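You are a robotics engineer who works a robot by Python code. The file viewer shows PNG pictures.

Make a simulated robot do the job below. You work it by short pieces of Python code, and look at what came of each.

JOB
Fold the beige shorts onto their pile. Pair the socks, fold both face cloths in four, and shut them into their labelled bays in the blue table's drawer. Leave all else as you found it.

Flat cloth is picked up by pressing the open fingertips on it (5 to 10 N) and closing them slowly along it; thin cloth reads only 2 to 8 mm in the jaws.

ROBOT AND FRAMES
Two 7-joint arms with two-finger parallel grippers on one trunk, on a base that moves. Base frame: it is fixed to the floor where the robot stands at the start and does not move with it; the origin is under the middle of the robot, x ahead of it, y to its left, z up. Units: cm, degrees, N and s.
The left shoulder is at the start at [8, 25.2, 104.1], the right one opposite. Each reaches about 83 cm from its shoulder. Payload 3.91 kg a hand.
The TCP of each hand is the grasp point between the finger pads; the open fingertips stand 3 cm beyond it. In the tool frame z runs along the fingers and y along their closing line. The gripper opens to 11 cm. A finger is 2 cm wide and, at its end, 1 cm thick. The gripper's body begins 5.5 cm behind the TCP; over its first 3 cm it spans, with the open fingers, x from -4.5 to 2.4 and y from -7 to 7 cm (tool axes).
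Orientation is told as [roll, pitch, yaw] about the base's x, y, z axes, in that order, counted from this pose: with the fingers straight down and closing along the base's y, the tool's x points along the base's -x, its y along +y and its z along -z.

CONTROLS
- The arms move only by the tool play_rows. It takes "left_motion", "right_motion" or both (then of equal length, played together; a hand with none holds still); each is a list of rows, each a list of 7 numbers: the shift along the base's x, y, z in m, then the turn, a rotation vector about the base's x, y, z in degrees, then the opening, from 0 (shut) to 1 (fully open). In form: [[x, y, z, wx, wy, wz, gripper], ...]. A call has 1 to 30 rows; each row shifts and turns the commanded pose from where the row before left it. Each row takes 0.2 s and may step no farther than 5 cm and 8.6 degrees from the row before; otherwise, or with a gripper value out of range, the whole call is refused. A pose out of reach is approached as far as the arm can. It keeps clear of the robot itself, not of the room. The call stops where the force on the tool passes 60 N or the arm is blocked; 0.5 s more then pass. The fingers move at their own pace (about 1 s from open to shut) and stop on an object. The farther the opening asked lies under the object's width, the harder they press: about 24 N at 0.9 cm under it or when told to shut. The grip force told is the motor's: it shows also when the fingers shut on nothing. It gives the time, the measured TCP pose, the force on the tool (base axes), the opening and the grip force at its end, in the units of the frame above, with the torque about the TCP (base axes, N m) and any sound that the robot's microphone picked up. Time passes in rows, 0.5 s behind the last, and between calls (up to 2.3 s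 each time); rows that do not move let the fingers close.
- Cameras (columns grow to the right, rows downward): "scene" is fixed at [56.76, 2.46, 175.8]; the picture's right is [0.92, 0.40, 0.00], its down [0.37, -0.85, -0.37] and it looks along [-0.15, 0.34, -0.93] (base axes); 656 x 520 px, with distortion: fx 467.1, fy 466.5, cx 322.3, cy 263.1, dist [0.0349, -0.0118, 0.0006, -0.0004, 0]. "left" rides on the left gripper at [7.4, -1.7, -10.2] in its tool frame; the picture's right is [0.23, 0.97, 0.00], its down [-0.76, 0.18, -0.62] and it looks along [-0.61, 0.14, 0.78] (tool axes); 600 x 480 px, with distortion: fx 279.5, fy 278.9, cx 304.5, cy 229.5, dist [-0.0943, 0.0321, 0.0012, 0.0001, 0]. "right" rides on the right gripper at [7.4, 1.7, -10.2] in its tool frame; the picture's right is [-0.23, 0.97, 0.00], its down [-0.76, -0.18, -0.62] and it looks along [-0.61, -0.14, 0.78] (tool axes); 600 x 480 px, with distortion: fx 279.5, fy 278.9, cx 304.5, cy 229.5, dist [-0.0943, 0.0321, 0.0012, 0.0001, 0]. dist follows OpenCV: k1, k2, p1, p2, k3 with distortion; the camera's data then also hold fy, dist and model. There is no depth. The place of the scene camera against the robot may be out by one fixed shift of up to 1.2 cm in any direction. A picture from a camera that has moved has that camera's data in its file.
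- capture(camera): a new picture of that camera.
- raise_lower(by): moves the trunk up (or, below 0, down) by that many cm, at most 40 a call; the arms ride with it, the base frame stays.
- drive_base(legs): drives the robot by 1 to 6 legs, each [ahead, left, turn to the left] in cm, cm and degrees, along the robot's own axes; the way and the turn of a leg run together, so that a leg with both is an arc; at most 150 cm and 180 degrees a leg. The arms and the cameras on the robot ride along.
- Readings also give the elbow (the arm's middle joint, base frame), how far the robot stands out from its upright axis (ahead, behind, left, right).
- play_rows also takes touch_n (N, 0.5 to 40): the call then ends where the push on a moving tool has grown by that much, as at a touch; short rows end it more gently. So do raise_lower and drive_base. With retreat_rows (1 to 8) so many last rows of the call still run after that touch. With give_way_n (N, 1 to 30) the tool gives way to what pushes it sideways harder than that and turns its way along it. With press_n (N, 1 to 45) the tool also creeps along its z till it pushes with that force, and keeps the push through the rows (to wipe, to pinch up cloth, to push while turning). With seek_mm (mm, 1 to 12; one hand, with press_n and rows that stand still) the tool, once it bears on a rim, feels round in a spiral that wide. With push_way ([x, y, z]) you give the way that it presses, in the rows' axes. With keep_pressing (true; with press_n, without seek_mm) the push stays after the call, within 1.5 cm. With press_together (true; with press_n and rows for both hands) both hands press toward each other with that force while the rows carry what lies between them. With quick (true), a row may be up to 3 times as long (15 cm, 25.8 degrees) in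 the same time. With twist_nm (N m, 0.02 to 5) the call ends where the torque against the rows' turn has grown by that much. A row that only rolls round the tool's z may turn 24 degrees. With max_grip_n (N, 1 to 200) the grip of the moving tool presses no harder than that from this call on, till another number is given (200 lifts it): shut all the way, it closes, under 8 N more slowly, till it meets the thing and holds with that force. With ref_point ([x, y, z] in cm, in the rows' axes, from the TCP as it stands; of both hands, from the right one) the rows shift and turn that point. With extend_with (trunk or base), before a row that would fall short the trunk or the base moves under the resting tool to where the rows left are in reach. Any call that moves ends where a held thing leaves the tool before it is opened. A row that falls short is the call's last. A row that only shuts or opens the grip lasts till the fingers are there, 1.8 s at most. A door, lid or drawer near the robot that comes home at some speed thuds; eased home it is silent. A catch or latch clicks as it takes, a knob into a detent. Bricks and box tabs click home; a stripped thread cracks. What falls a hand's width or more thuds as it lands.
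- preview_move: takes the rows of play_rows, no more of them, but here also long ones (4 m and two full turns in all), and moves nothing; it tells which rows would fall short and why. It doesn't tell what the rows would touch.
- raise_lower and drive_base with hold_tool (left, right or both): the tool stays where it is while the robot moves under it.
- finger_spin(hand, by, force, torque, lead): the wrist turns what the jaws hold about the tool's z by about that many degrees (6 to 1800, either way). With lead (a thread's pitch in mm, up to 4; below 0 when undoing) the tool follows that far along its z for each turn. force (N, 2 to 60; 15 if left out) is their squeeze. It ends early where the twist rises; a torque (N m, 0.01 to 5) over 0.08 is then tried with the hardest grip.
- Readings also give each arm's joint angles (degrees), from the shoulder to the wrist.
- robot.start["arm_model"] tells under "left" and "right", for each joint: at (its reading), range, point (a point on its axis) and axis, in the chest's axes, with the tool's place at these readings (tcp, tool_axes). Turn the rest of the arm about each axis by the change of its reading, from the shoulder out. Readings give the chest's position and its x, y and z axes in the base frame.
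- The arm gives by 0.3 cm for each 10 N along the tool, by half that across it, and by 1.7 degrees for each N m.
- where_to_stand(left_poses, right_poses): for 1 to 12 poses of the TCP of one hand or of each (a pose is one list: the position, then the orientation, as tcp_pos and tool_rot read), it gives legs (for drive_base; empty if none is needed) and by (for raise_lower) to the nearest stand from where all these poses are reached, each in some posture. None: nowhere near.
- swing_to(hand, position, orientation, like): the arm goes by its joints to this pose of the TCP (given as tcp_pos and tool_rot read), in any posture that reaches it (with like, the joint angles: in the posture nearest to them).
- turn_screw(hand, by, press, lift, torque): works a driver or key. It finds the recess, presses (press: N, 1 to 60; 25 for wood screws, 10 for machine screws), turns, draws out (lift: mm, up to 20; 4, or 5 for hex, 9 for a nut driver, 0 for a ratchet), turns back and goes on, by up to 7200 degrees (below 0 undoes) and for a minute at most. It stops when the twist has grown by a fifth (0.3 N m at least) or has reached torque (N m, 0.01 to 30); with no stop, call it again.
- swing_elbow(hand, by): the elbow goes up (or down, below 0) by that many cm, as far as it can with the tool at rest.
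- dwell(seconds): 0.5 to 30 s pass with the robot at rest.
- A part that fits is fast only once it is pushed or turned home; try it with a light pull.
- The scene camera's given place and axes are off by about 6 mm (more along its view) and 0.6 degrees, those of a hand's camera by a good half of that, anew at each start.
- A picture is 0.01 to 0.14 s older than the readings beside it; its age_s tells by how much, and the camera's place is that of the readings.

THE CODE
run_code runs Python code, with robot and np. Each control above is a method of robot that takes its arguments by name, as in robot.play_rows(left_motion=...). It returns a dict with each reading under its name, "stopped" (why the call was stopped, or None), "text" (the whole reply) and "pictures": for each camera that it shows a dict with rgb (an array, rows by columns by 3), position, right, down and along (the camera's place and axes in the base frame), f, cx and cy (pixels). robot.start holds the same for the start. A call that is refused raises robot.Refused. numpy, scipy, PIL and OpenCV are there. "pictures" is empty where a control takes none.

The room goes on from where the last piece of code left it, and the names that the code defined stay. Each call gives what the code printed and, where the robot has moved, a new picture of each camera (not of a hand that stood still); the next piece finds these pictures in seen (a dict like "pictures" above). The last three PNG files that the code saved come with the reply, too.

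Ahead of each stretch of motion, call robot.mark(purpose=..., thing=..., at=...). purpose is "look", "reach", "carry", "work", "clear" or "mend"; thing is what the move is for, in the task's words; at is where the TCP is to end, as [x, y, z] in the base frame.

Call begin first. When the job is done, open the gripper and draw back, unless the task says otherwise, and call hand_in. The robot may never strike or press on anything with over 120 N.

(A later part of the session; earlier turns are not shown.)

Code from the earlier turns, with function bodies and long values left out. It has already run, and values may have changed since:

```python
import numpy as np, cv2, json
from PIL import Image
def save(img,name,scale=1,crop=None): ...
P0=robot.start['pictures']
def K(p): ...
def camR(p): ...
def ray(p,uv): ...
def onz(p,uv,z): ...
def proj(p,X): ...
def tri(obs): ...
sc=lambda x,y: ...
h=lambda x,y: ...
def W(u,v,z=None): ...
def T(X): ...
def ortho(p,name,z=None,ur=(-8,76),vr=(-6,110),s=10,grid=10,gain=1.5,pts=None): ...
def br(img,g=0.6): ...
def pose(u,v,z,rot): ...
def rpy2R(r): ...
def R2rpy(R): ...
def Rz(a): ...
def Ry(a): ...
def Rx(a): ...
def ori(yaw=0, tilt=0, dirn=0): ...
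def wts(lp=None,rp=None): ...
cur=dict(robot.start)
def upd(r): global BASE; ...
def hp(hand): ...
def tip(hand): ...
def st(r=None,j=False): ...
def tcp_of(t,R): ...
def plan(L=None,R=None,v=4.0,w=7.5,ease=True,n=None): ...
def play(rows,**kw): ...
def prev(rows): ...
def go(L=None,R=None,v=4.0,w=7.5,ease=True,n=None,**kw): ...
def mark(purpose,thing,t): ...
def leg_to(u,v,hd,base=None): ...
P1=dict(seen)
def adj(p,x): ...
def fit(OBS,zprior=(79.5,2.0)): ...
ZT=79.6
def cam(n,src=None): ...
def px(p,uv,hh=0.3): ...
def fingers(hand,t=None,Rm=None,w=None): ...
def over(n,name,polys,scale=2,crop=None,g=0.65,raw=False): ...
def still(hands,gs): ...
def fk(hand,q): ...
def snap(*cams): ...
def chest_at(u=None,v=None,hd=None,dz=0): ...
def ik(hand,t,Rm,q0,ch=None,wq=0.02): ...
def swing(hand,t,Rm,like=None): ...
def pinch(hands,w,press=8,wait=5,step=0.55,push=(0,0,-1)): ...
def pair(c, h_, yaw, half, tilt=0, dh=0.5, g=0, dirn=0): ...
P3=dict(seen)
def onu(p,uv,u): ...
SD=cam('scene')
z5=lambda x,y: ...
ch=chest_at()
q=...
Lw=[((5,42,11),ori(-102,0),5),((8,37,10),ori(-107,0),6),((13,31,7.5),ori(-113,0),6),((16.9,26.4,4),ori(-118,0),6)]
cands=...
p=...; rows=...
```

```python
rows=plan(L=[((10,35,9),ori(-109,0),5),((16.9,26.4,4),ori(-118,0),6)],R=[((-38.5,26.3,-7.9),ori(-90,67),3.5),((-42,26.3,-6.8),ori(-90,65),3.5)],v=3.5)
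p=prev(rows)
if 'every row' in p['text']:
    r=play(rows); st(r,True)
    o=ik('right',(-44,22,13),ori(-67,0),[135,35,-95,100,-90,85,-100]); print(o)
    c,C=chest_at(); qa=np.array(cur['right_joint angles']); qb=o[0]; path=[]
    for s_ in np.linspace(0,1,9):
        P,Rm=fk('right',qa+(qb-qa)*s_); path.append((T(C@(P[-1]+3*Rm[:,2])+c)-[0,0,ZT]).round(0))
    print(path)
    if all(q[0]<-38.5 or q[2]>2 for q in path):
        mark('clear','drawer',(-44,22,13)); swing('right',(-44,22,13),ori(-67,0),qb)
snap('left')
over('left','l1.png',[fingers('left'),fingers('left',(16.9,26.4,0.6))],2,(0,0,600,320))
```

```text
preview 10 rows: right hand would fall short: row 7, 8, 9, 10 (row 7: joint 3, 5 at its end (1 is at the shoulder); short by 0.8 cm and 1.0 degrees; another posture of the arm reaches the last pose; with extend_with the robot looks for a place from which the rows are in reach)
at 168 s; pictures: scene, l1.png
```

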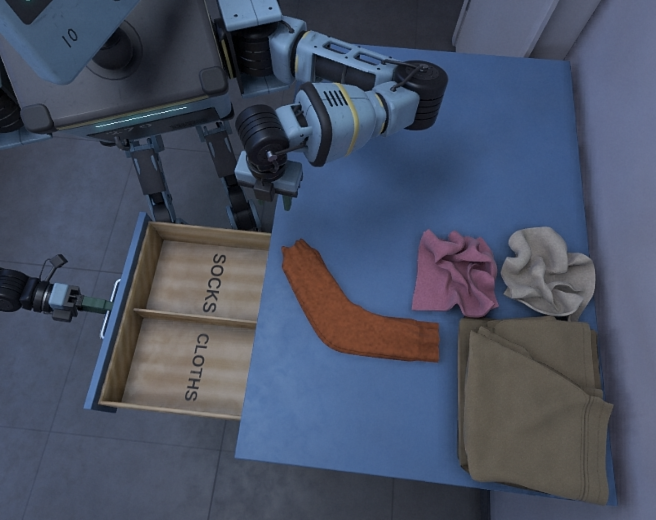

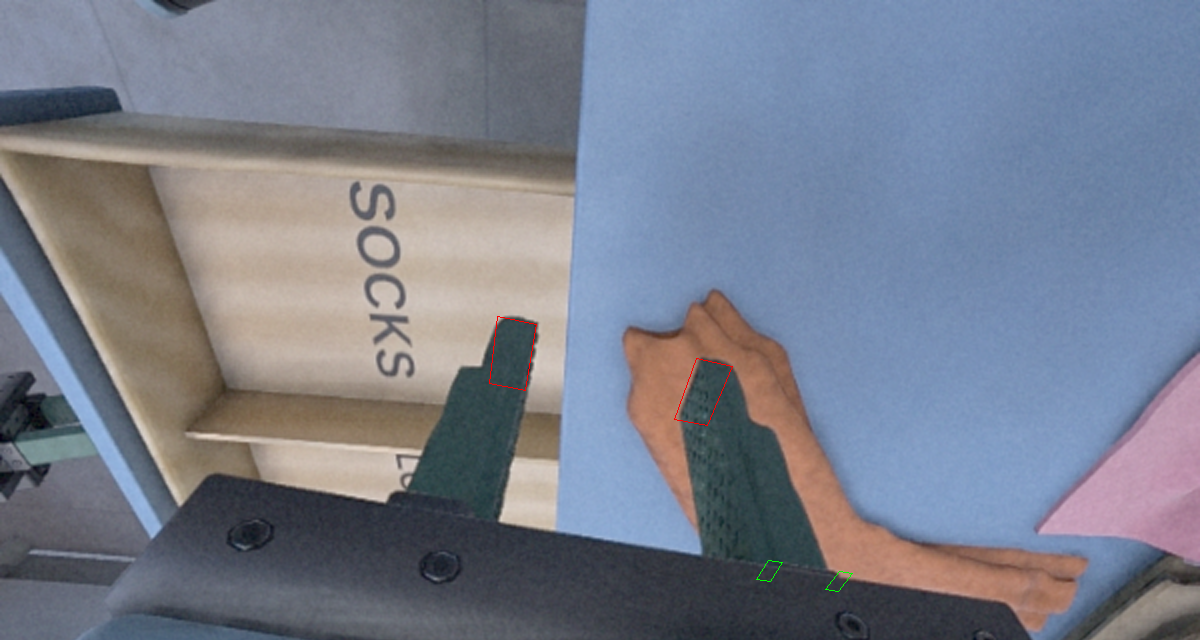

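```python
done=False
for Rw in ([((-38.3,26.3,-8.2),Rz(-4)@ori(-90,67),3.5),((-42.5,25.5,-7.5),Rz(-14)@ori(-90,67),3.5)],
           [((-38.3,26.3,-8.2),ori(-90,68),3.5),((-41.5,26.3,-9),ori(-90,70),3.5)],
           [((-37,26.3,-8.5),ori(-90,67),3.5),((-39.5,26.3,-7.9),ori(-90,67),3.5)]):
    rows=plan(L=[((10,35,9),ori(-109,0),5),((16.9,26.4,4),ori(-118,0),6)],R=Rw,v=3.5)
    p=prev(rows)
    if 'every row' in p['text']:
        r=play(rows); st(r,True); done=True; break
if done:
    o=ik('right',(-45,22,13),ori(-67,0),[135,35,-95,100,-90,85,-100]); print(o)
    c,C=chest_at(); qa=np.array(cur['right_joint angles']); qb=o[0]; path=[]
    for s_ in np.linspace(0,1,9):
        P,Rm=fk('right',qa+(qb-qa)*s_); path.append((T(C@(P[-1]+3*Rm[:,2])+c)-[0,0,ZT]).round(0))
    print(path)
    if all(q[0]<-38.5 or q[2]>2 for q in path):
        mark('clear','drawer',(-45,22,13)); swing('right',(-45,22,13),ori(-67,0),qb)
snap('left')
over('left','l1.png',[fingers('left'),fingers('left',(16.9,26.4,0.6))],2,(0,0,600,320))
```

```text
preview 10 rows: every row is in reach
left tip [16.84 26.39  4.01] rot [0.2, 0.0, -100.5] F [0.2, 0.0, 0.2] w 6.0 gf 0.0 elb [ 22.  57. 102.] [119.0, 37.3, -79.7, 76.8, 84.6, -96.5, -11.8]
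right tip [-42.74  25.5   -7.54] rot [66.9, 0.4, -86.9] F [-1.2, 0.9, 0.0] w 3.48 gf 0.0 elb [-82.  42. 102.] [119.7, 90.9, -135.9, 121.7, -151.4, -19.5, -65.4]
base [-31.3  73.1] -67.25 chest [-5.47, 50.08, 105.19] t 171.2
(array([ 141.,   69.,  -91.,  122.,  -76.,  100., -126.]), 0.0, 0.0, array([-74.,  32., 109.]), array([-45.,  22., 115.]))
[array([-43.,  26.,  -8.]), array([-42.,  20.,  -7.]), array([-42.,  15.,  -6.]), array([-42.,  13.,  -4.]), array([-42.,  12.,  -1.]), array([-42.,  13.,   1.]), array([-43.,  15.,   5.]), array([-43.,  18.,   8.]), array([-45.,  22.,  13.])]
left tip [16.84 26.4   4.  ] rot [0.1, 0.0, -100.5] F [0.2, 0.0, 0.2] w 6.0 gf 0.0 elb [ 22.  57. 102.] [119.0, 37.3, -79.7, 76.8, 84.6, -96.5, -11.8]
right tip [-45.03  22.01  12.98] rot [-0.1, -0.1, -49.4] F [0.0, 0.3, 0.3] w 3.48 gf 0.0 elb [-74.  32. 108.] [137.9, 69.0, -86.8, 122.0, -76.7, 101.3, -125.9]
base [-31.3  73.1] -67.25 chest [-5.46, 50.07, 105.15] t 175.0
at 175 s; pictures: scene, right, left, l1.png
```

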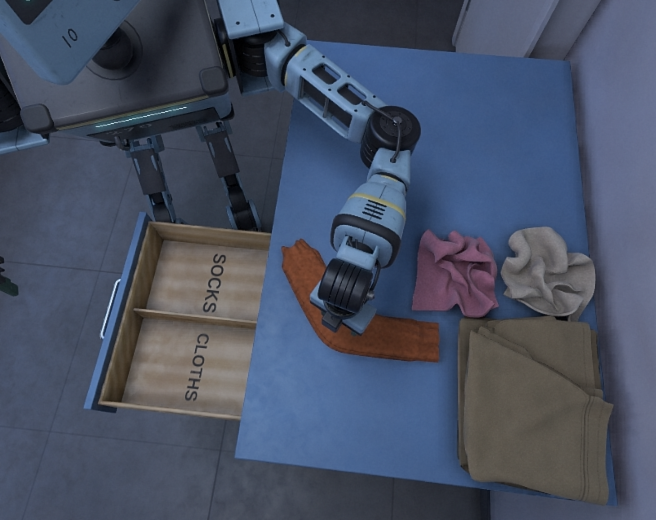

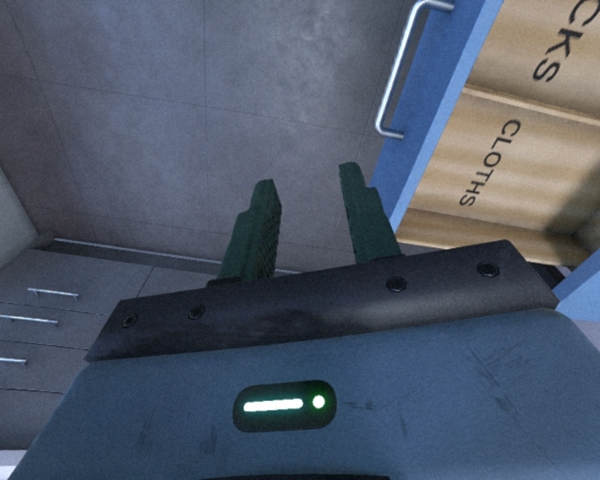

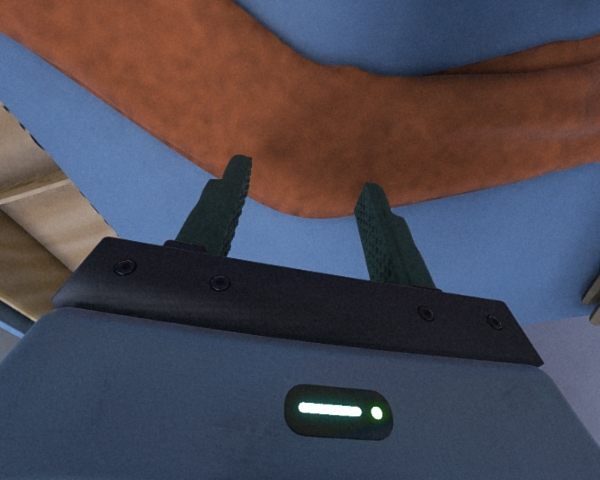

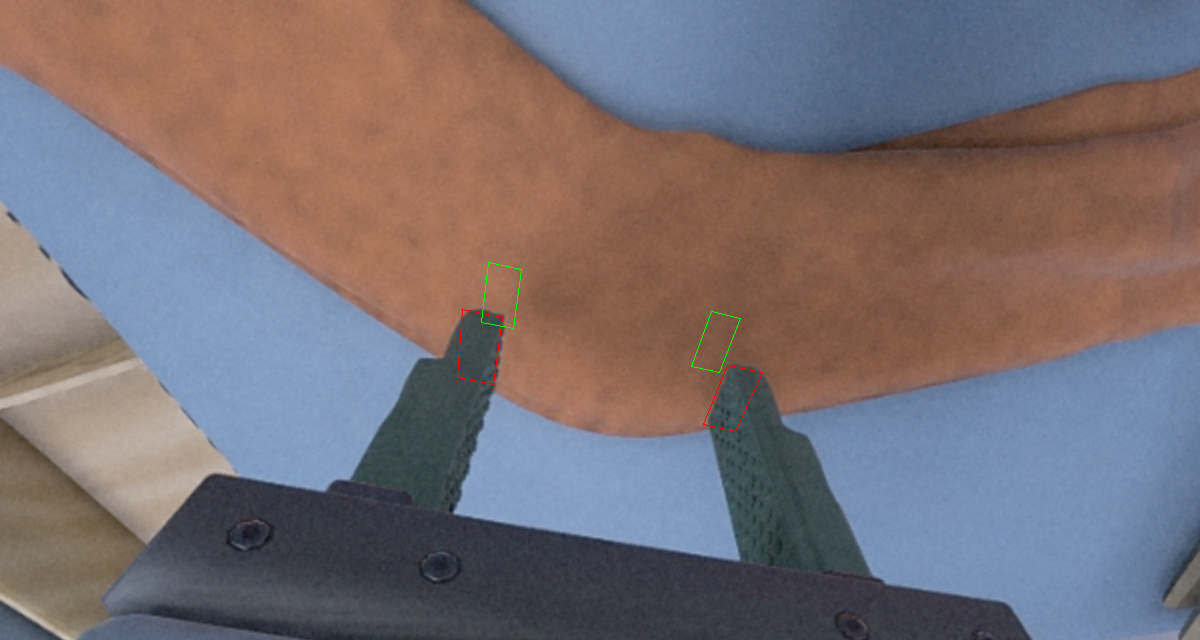

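```python
go(L=[((17.2,26.9,1.0),None)],v=1.6)
pinch(['left'],6.0,press=8,wait=4,step=0.75)
mark('carry','socks',(-18.5,37,-14))
rows=plan(L=[((17.5,27.5,6),ori(-118,4,-118),0),((18.5,30,15),ori(-114,20,-114),0),((16,32,22),ori(-105,26,-105),0)],v=2.2)
p=prev(rows)
if 'every row' in p['text']: r=play(rows); st(r,True)
```

```text
left tip [17.22 26.93  1.06] rot [0.1, 0.0, -100.5] F [0.1, -0.2, 0.2] w 6.0 gf 0.0 elb [ 23.  57. 101.] 
right tip [-45.01  22.    12.97] rot [0.0, -0.1, -49.4] F [0.1, 0.2, 0.3] w 3.48 gf 0.0 elb [-74.  32. 108.] 
base [-31.3  73.1] -67.25 chest [-5.47, 50.08, 105.15] t 176.2
pressed [('left', array([17.22, 26.92,  0.5 ]), [0.5, 0.8, 8.2])]
left tip [17.19 26.9   0.53] rot [-0.1, -0.2, -100.7] F [-0.9, 0.5, 7.5] w 0.7 gf 17.7 elb [ 23.  57. 101.] 
right tip [-45.05  22.04  12.98] rot [0.0, -0.2, -49.4] F [0.1, 0.2, 0.3] w 3.48 gf 0.1 elb [-74.  32. 108.] 
base [-31.3  73.1] -67.25 chest [-5.51, 50.08, 105.16] t 181.4
preview 12 rows: every row is in reach
left tip [16.03 32.07 21.5 ] rot [-0.1, -25.5, -87.3] F [0.4, 0.0, -0.2] w 0.7 gf 17.2 elb [ 27.  67. 106.] [126.3, 56.6, -63.9, 102.0, 93.8, -92.2, 9.1]
right tip [-45.    21.99  12.96] rot [0.0, -0.1, -49.4] F [-0.1, 0.3, 0.7] w 3.48 gf 0.0 elb [-74.  32. 108.] [137.8, 69.0, -86.9, 122.0, -76.8, 101.1, -125.9]
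base [-31.3  73.1] -67.25 chest [-5.46, 50.07, 105.23] t 184.3
at 184 s; pictures: scene, left
```

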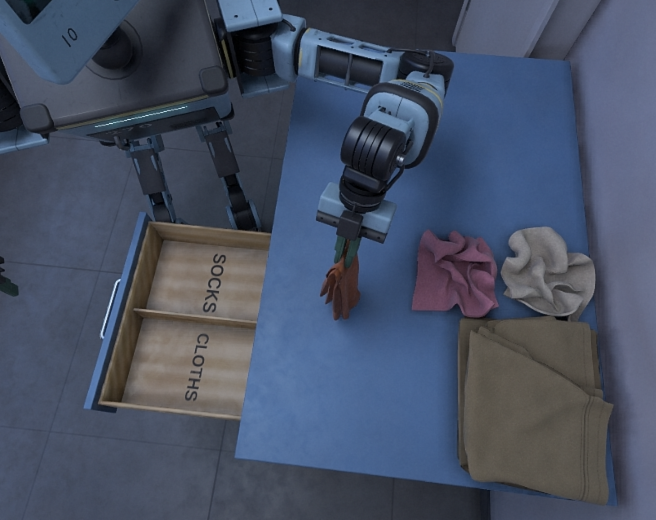

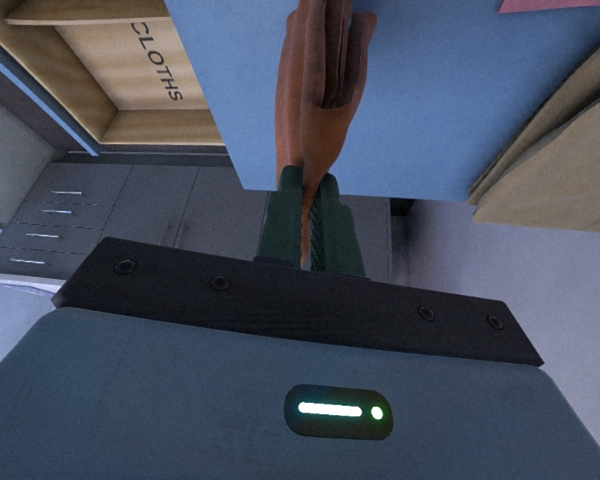

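```python
st()
wpA=[((3,35.5,21.5),ori(-95,26,-95),0),((-4,37,18),ori(-90,26,-90),0),((-4,37,5.5),ori(-90,24,-90),0)]
wpB=[((-6.5,37,1.5),ori(-93,20,-85),0),((-13.5,37,-6),ori(-105,12,-50),0),((-18.5,37,-11.3),ori(-116,10,0),0)]
p=prev(plan(L=wpA+wpB,v=[3,3,2.5,1.8,1.8,1.5]))
if 'every row' in p['text']:
    r=play(plan(L=wpA+wpB,v=[3,3,2.5,1.8,1.8,1.5])); st(r,True)
```

```text
left tip [16.03 32.07 21.5 ] rot [-0.1, -25.5, -87.3] F [0.4, 0.0, -0.2] w 0.7 gf 17.2 elb [ 27.  67. 106.] 
right tip [-45.    21.99  12.96] rot [0.0, -0.1, -49.4] F [-0.1, 0.3, 0.7] w 3.48 gf 0.0 elb [-74.  32. 108.] 
base [-31.3  73.1] -67.25 chest [-5.46, 50.07, 105.23] t 184.3
preview 27 rows: every row is in reach
left tip [-18.49  37.   -11.3 ] rot [9.1, 3.9, -98.3] F [0.0, 0.3, 0.1] w 0.7 gf 17.4 elb [ 7. 46. 94.] [107.0, 4.3, -99.1, 103.1, 69.1, -93.6, 52.3]
right tip [-45.    21.99  12.97] rot [0.0, -0.1, -49.4] F [0.3, 0.0, 0.4] w 3.48 gf 0.0 elb [-74.  32. 108.] [137.9, 69.0, -86.8, 122.0, -76.7, 101.3, -125.9]
base [-31.3  73.1] -67.25 chest [-5.46, 50.07, 105.15] t 191.5
at 192 s; pictures: scene, left
```

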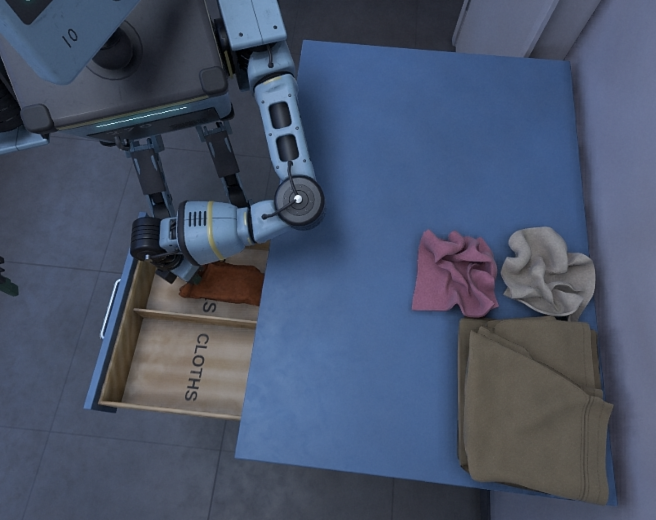

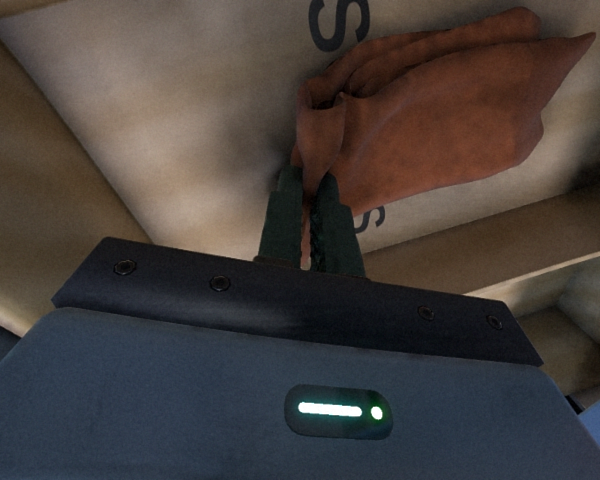

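```python
mark('clear','socks',(-10,42,14))
r=play(still(['left'],[3.0]))
rows=plan(L=[((-21.5,38.3,-10.8),ori(-116,0,0),3.0),((-21.8,38.5,-6),ori(-114,0),3.5),((-14,39,5),ori(-100,0),4),((0,42,14),ori(-80,0),5)],v=[1.2,2,3.5,3.5])
p=prev(rows)
if 'every row' in p['text']: r=play(rows); st(r,True)
snap('scene','left')
save(br(seen['scene']['rgb'],0.6),'s1.png',5,(110,200,300,340))
ortho(cam('scene'),'o0.png',z=ZT+1.5,ur=(27,75),vr=(26,60),s=26,grid=5,gain=1.7);
```

```text
preview 16 rows: every row is in reach
left tip [-2.000e-02  4.201e+01  1.402e+01] rot [-0.1, 0.4, -62.8] F [-0.1, -0.3, 0.2] w 4.88 gf 0.1 elb [ 24.  60. 108.] [130.1, 43.0, -75.6, 122.6, 105.0, -103.1, 69.0]
right tip [-45.01  22.    12.95] rot [0.0, -0.1, -49.5] F [0.2, 0.0, 0.4] w 3.48 gf 0.1 elb [-74.  32. 108.] [137.8, 69.0, -86.9, 122.1, -76.8, 101.1, -125.9]
base [-31.3  73.1] -67.25 chest [-5.47, 50.08, 105.25] t 195.9
at 196 s; pictures: scene, left, s1.png, o0.png
```

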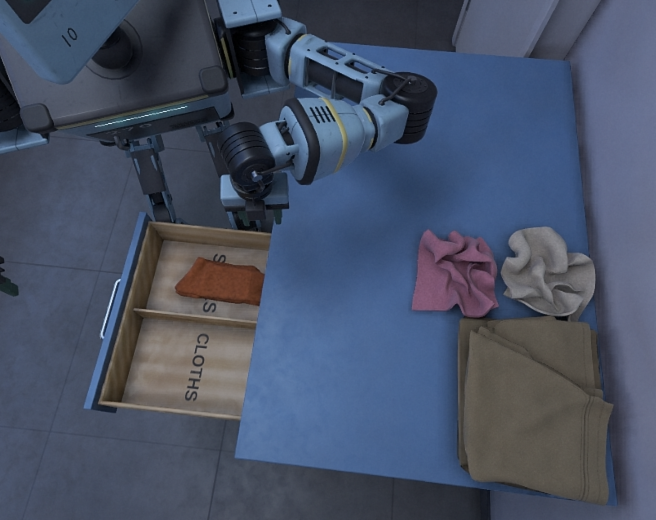

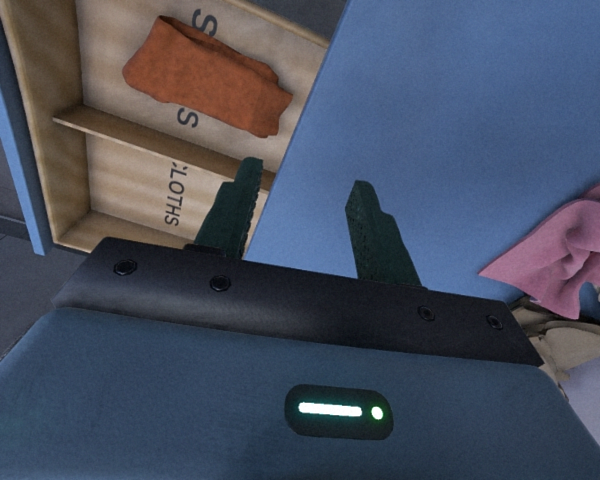

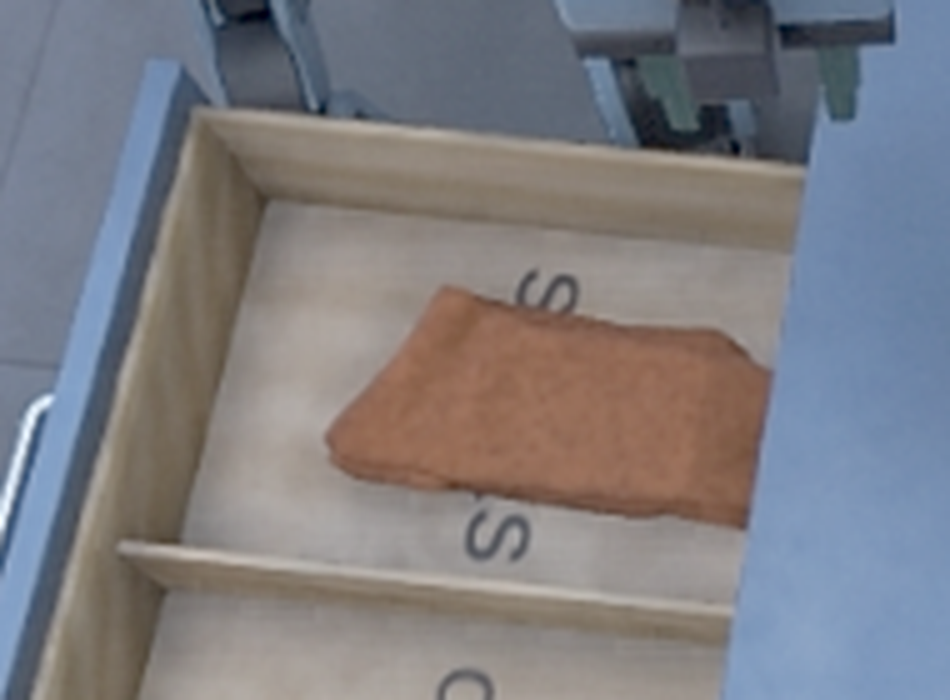

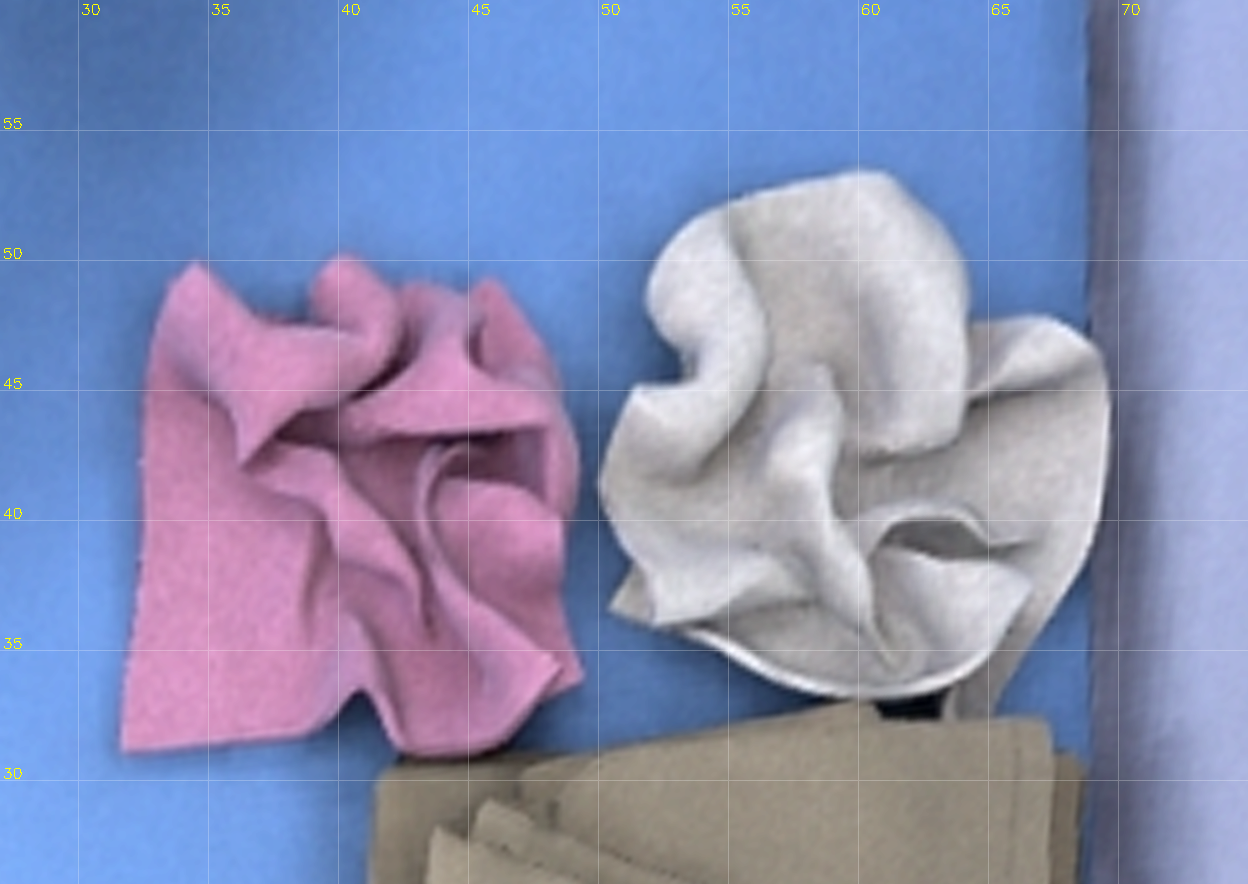

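```python
P6=dict(seen)
save(br(P6['scene']['rgb'],0.6),'s1.png',11,(402,220,508,326))
print(wts([((36,44,86),ori(-45,20,-50))],[((33,33,83),ori(-45,0))]))
print(wts([((54,46,86),ori(-30,25,-30))],[((52,37,86),ori(-20,25,-15))]))
print(wts([((50,90,86),ori(0,0))],[((50,60,86),ori(0,0))]))
```

```text
(array([-4.7, 68. ]), -7.2, 10.0, [[15.0, 22.5, 0.0], [0.0, 0.0, 60.0]])
(array([-4.7, 68. ]), -7.2, 10.0, [[15.0, 22.5, 0.0], [0.0, 0.0, 60.0]])
(array([-4.7, 68. ]), -7.2, 10.0, [[15.0, 22.5, 0.0], [0.0, 0.0, 60.0]])
at 196 s; pictures: scene, s1.png
```

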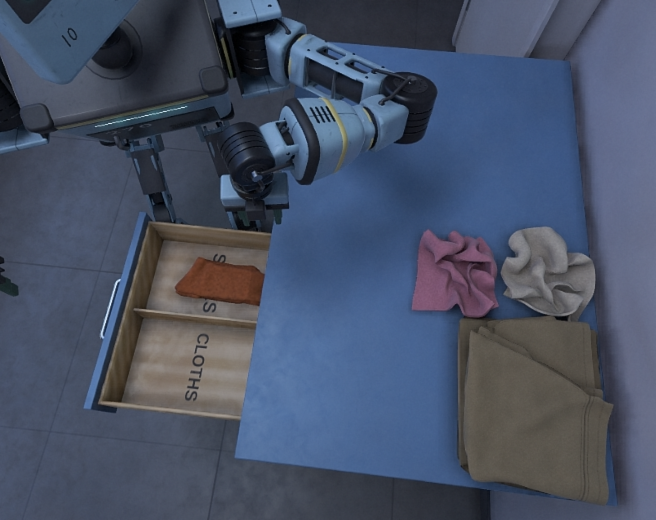

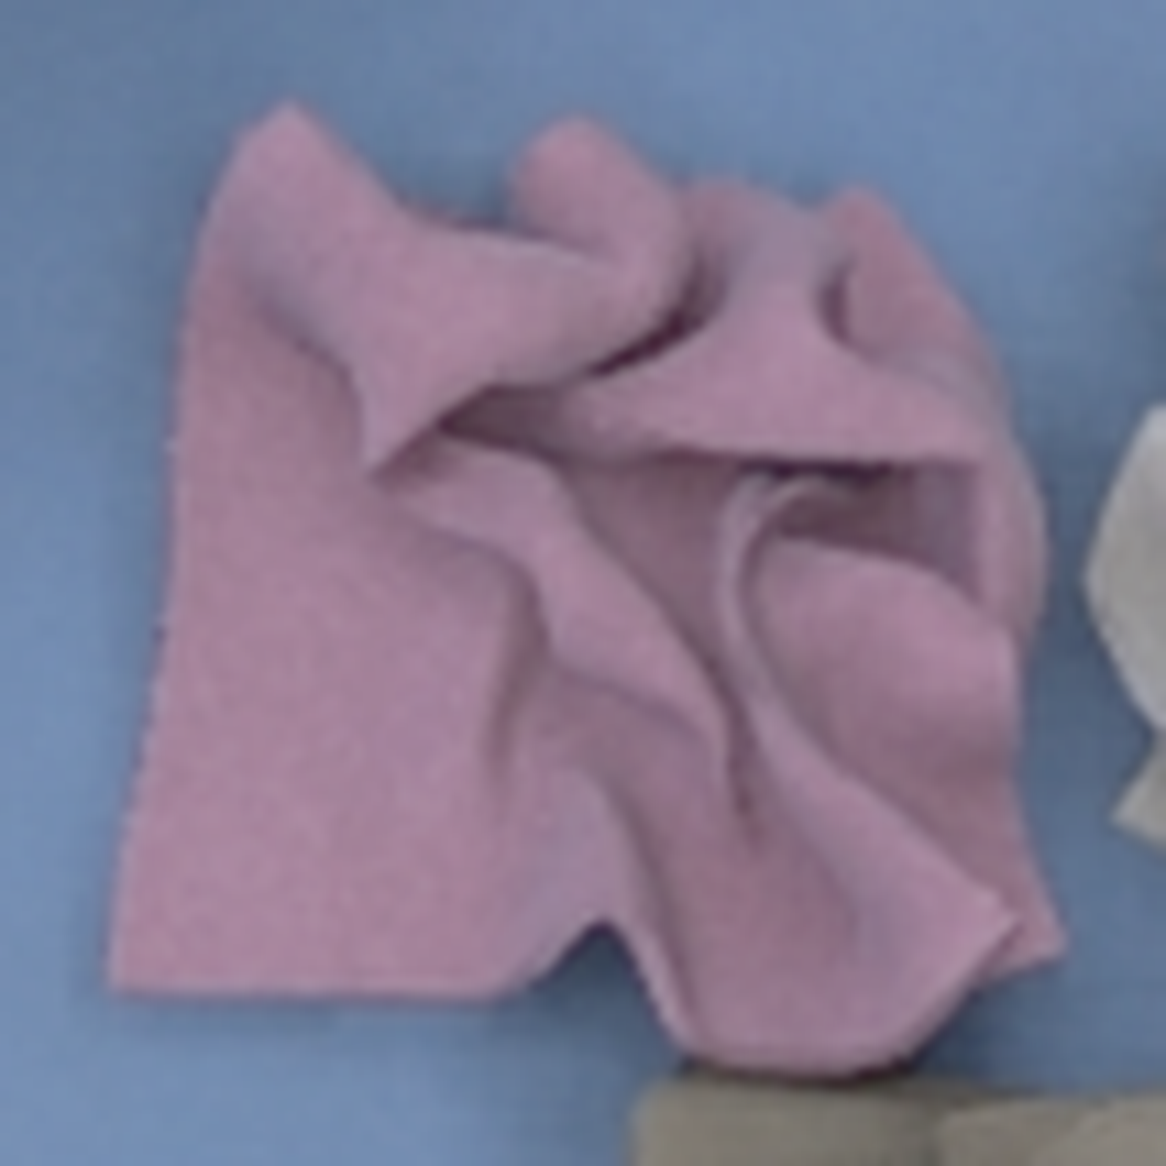

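```python
mark('reach','pink face cloth',(36,43,3))
r=upd(robot.drive_base(legs=[leg_to(-15,72,-20)])); st(r)
rows=plan(L=[((34,54,12),ori(-70,8,-70),4)],R=[((24,30,9),ori(0,8),4)],v=3.5)
p=prev(rows)
if 'every row' in p['text']: r=play(rows); st(r,True)
snap('left','right'); P7=dict(seen)
```

```text
left tip [29.26 72.68 14.04] rot [0.0, 0.4, -16.5] F [0.0, 0.1, 0.1] w 4.88 gf 0.0 elb [ 33. 102. 108.] 
right tip [12.64 26.36 12.97] rot [0.0, -0.1, -3.2] F [-0.3, 0.4, 0.3] w 3.48 gf 0.0 elb [-14.  12. 108.] 
base [-14.8  71.9] -21.05 chest [12.75, 57.87, 105.23] t 198.5
preview 8 rows: every row is in reach
left tip [34.03 54.06 11.97] rot [0.1, -7.9, -52.6] F [0.3, 0.1, 0.2] w 4.17 gf 0.1 elb [ 34.  87. 107.] [126.9, 16.5, -78.8, 93.2, 90.2, -95.1, 27.7]
right tip [24.02 30.    9.05] rot [0.2, -8.0, 17.5] F [0.0, 0.8, 0.7] w 3.77 gf 0.1 elb [ -5.  14. 107.] [130.0, 54.2, -87.3, 111.5, -88.1, 89.6, -143.5]
base [-14.7  71.9] -21.05 chest [12.76, 57.89, 105.29] t 200.6
at 201 s; pictures: scene, right, left
```

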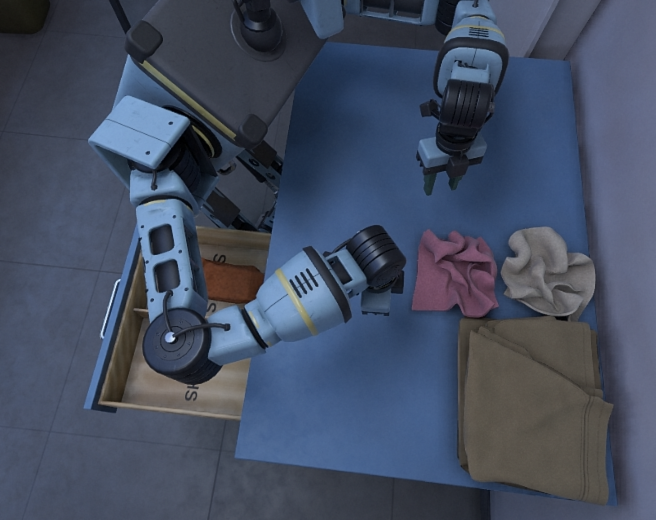

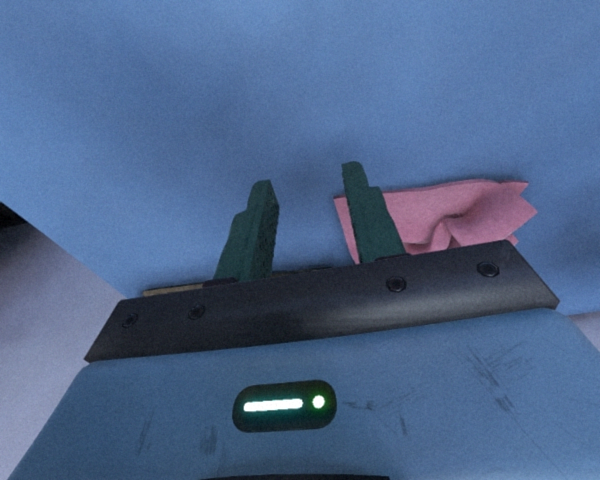

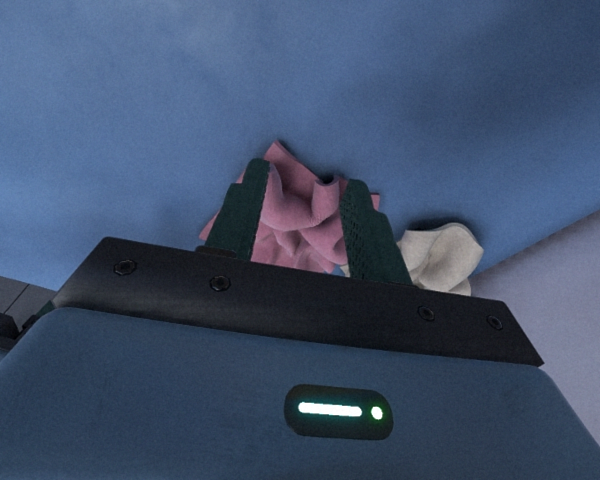

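```python
save(br(P7['left']['rgb'],0.6),'l1.png',6,(190,120,400,290))
save(br(P7['right']['rgb'],0.6),'r1.png',6,(325,160,550,280))
save(br(P0['right']['rgb'],0.6),'r2.png',3,(0,0,10,10))
a=br(P1['right']['rgb'],0.6)[245:325,60:160]; b=br(P3['left']['rgb'],0.6)[295:400,505:600]
im=Image.new('RGB',(1400,740)); im.paste(Image.fromarray(a).resize((700,560),Image.LANCZOS),(0,0)); im.paste(Image.fromarray(b).resize((665,735),Image.LANCZOS),(720,0)); im.save('r2.png')
```

```text
at 201 s; pictures: l1.png, r1.png, r2.png
```

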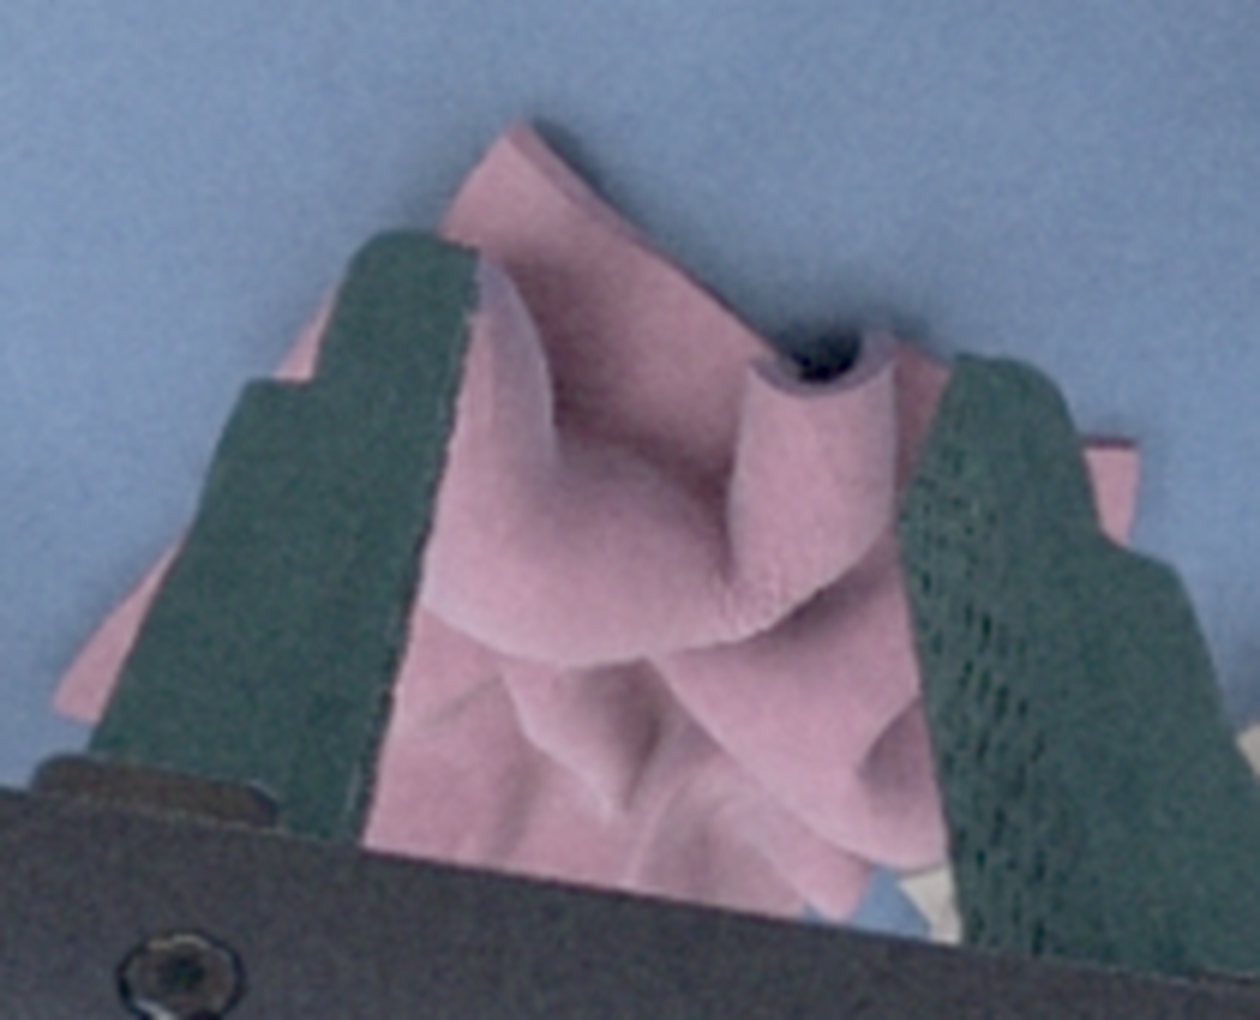

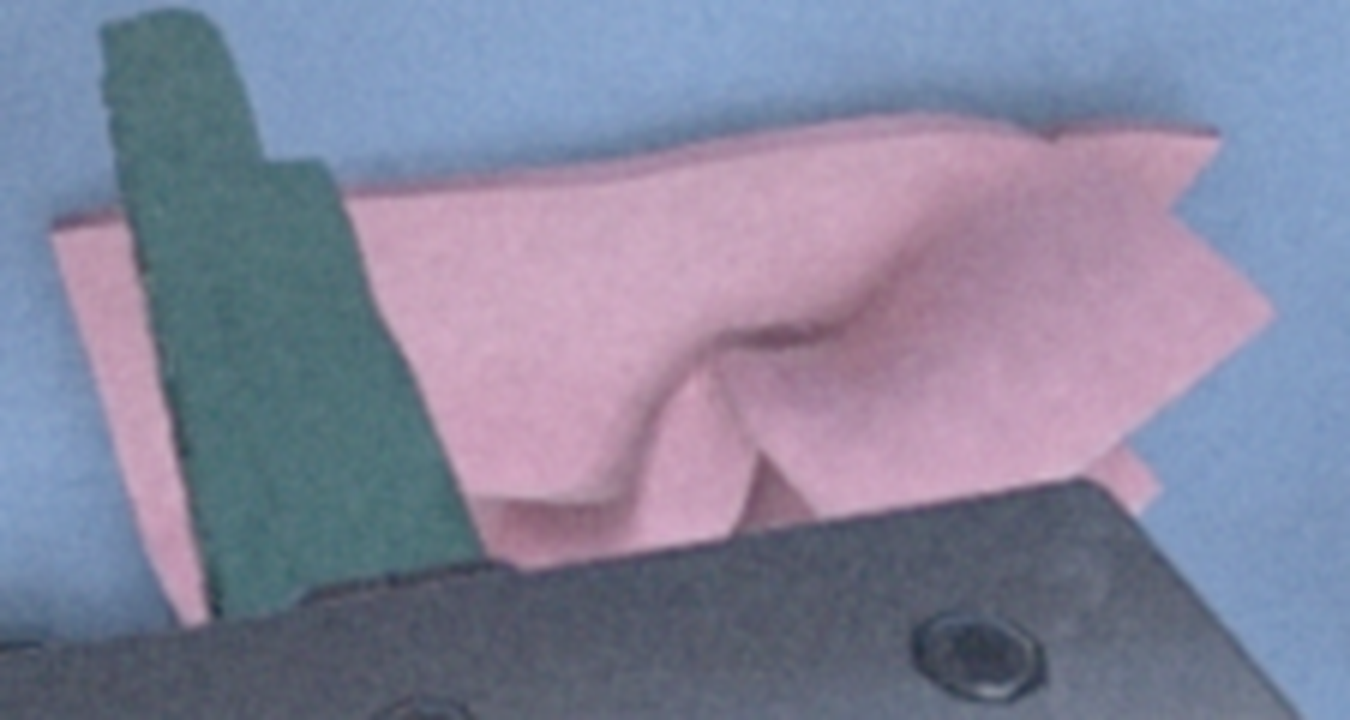

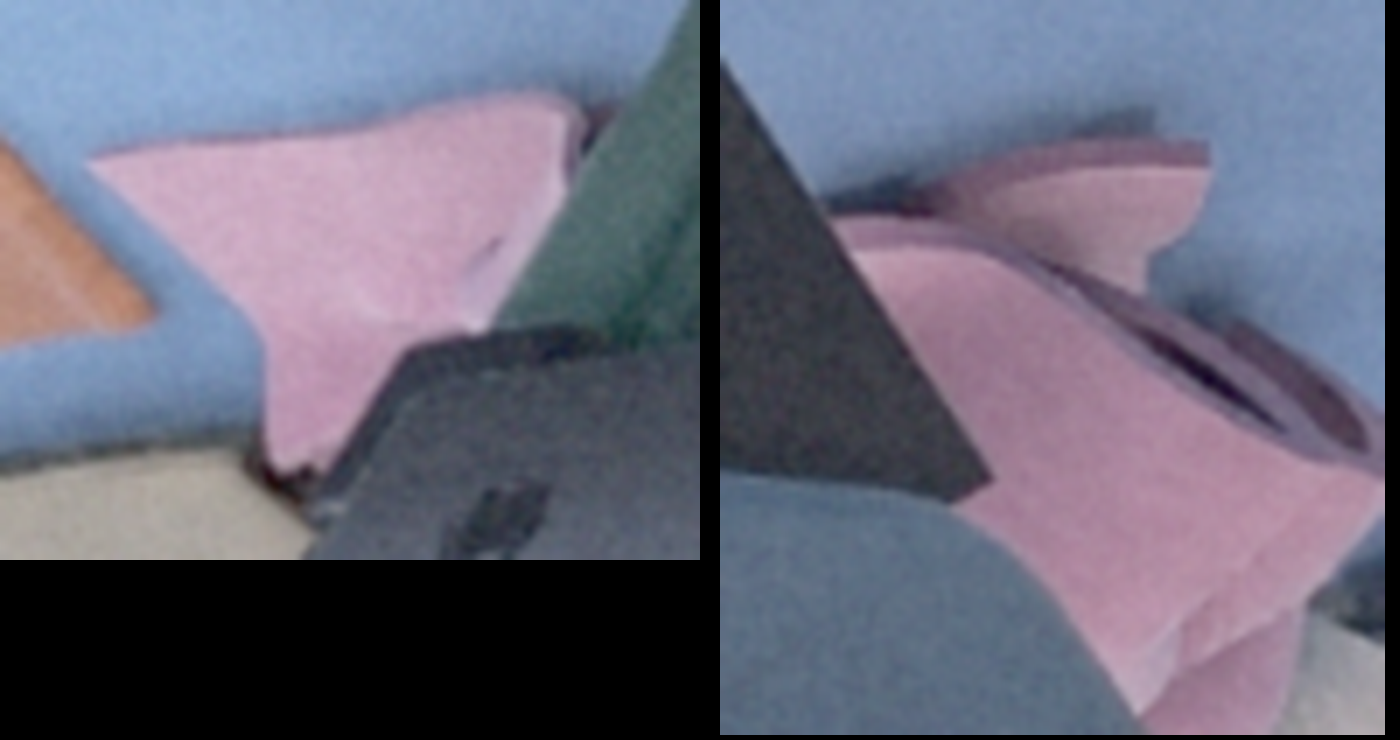

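```python
pl,pr,ps=P7['left'],P7['right'],cam('scene',P6)
zl=lambda x,y:(190+x/6-0.42,120+y/6-0.42); zr=lambda x,y:(325+x/6-0.42,160+y/6-0.42); zs=lambda x,y:(402+x/11-0.45,220+y/11-0.45)
def tr(obs): X,e=tri(obs); return (T(X)-[0,0,ZT]).round(1),e
print('B',tr([(pl,zl(515,135)),(pr,zr(1220,138))]), px(pl,zl(515,135),0.5),px(pr,zr(1220,138),1.0))
print('pleat',tr([(pr,zr(1275,312)),(ps,zs(290,100))]))
print('A',tr([(pl,zl(52,705)),(pr,zr(54,232)),(ps,zs(108,985))]),px(pr,zr(54,232),0.9))
print('C',px(pl,zl(1137,450),0.5), 'B edge',px(pl,zl(745,335),0.4),px(pl,zl(440,225),0.4))
print('tube',tr([(pl,zl(820,395)),(ps,zs(575,120))]))
ortho(pl,'o1.png',z=ZT+0.4,ur=(25,55),vr=(28,58),s=30,grid=5,gain=1.5);
```

```text
B (array([33.7, 49.4,  1.3]), [0.44, 0.44]) [33.5 49.3] [34.5 49.6]
pleat (array([33.8, 47.9,  5.2]), [0.18, 0.18])
A (array([31.8, 31.4,  0.5]), [0.42, 0.45, 0.04]) [32.  31.2]
C [45.7 50.1] B edge [38.5 48.1] [33.2 47.1]
tube (array([39.5, 49.3,  3. ]), [0.31, 0.31])
at 201 s; pictures: o1.png
```

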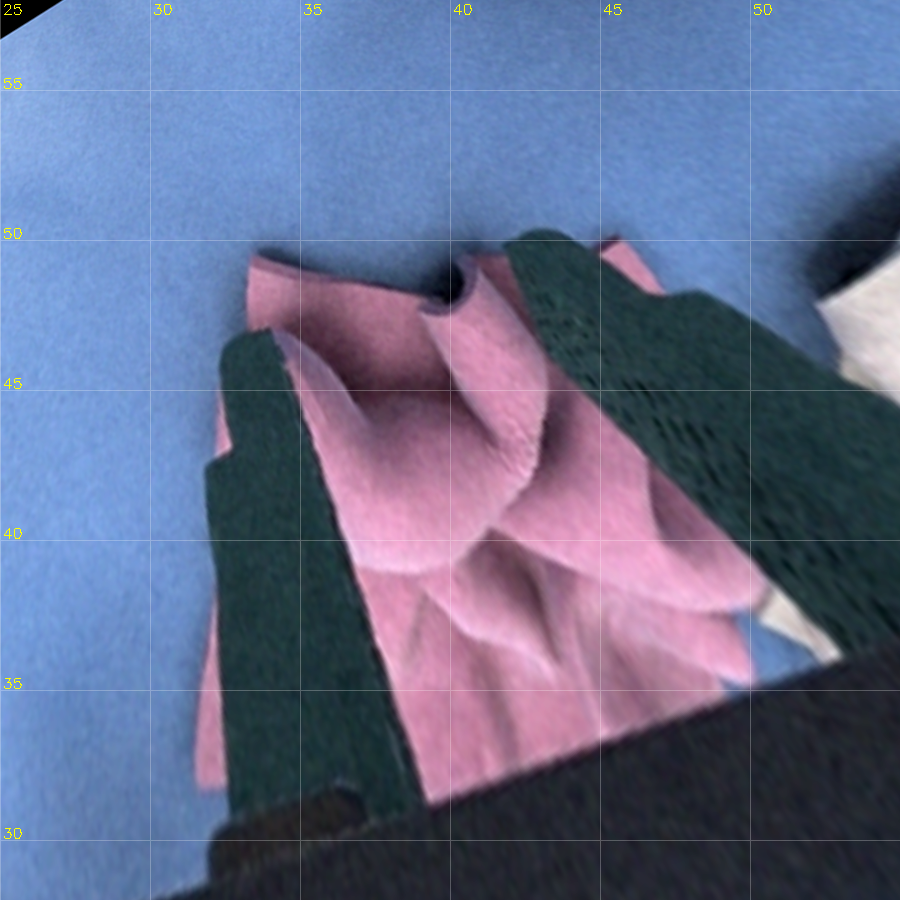

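```python
RB=ori(-103,30,-103); RA=ori(0,8)
rows=plan(L=[((35.6,51.5,6),RB,3.2),((35.4,48.6,2.6),RB,3.2)],R=[((31,33,6),RA,3.2),((33.4,33.6,3.2),RA,3.2)],v=[3,1.8])
p=prev(rows)
if 'every row' in p['text']: r=play(rows); st(r,True)
snap('left','right')
over('left','l1.png',[fingers('left'),fingers('left',(35.3,47.1,0.8))],3,(130,40,480,280))
over('right','r1.png',[fingers('right'),fingers('right',(33.4,33.6,1.1))],3,(130,40,480,280))
```

```text
preview 10 rows: every row is in reach
left tip [35.4  48.54  2.62] rot [0.0, -30.1, -85.5] F [0.2, 0.2, 0.4] w 3.27 gf 0.1 elb [34. 90. 97.] [109.7, 20.6, -76.0, 90.6, 84.8, -69.9, -15.4]
right tip [33.37 33.61  3.15] rot [-0.2, -7.8, 17.6] F [-0.2, 0.6, 0.2] w 3.38 gf 0.1 elb [  3.  19. 105.] [125.0, 37.5, -91.4, 93.2, -93.5, 83.1, -145.0]
base [-14.7  71.9] -21.05 chest [12.81, 57.89, 105.18] t 203.0
at 203 s; pictures: scene, right, left, l1.png, r1.png
```

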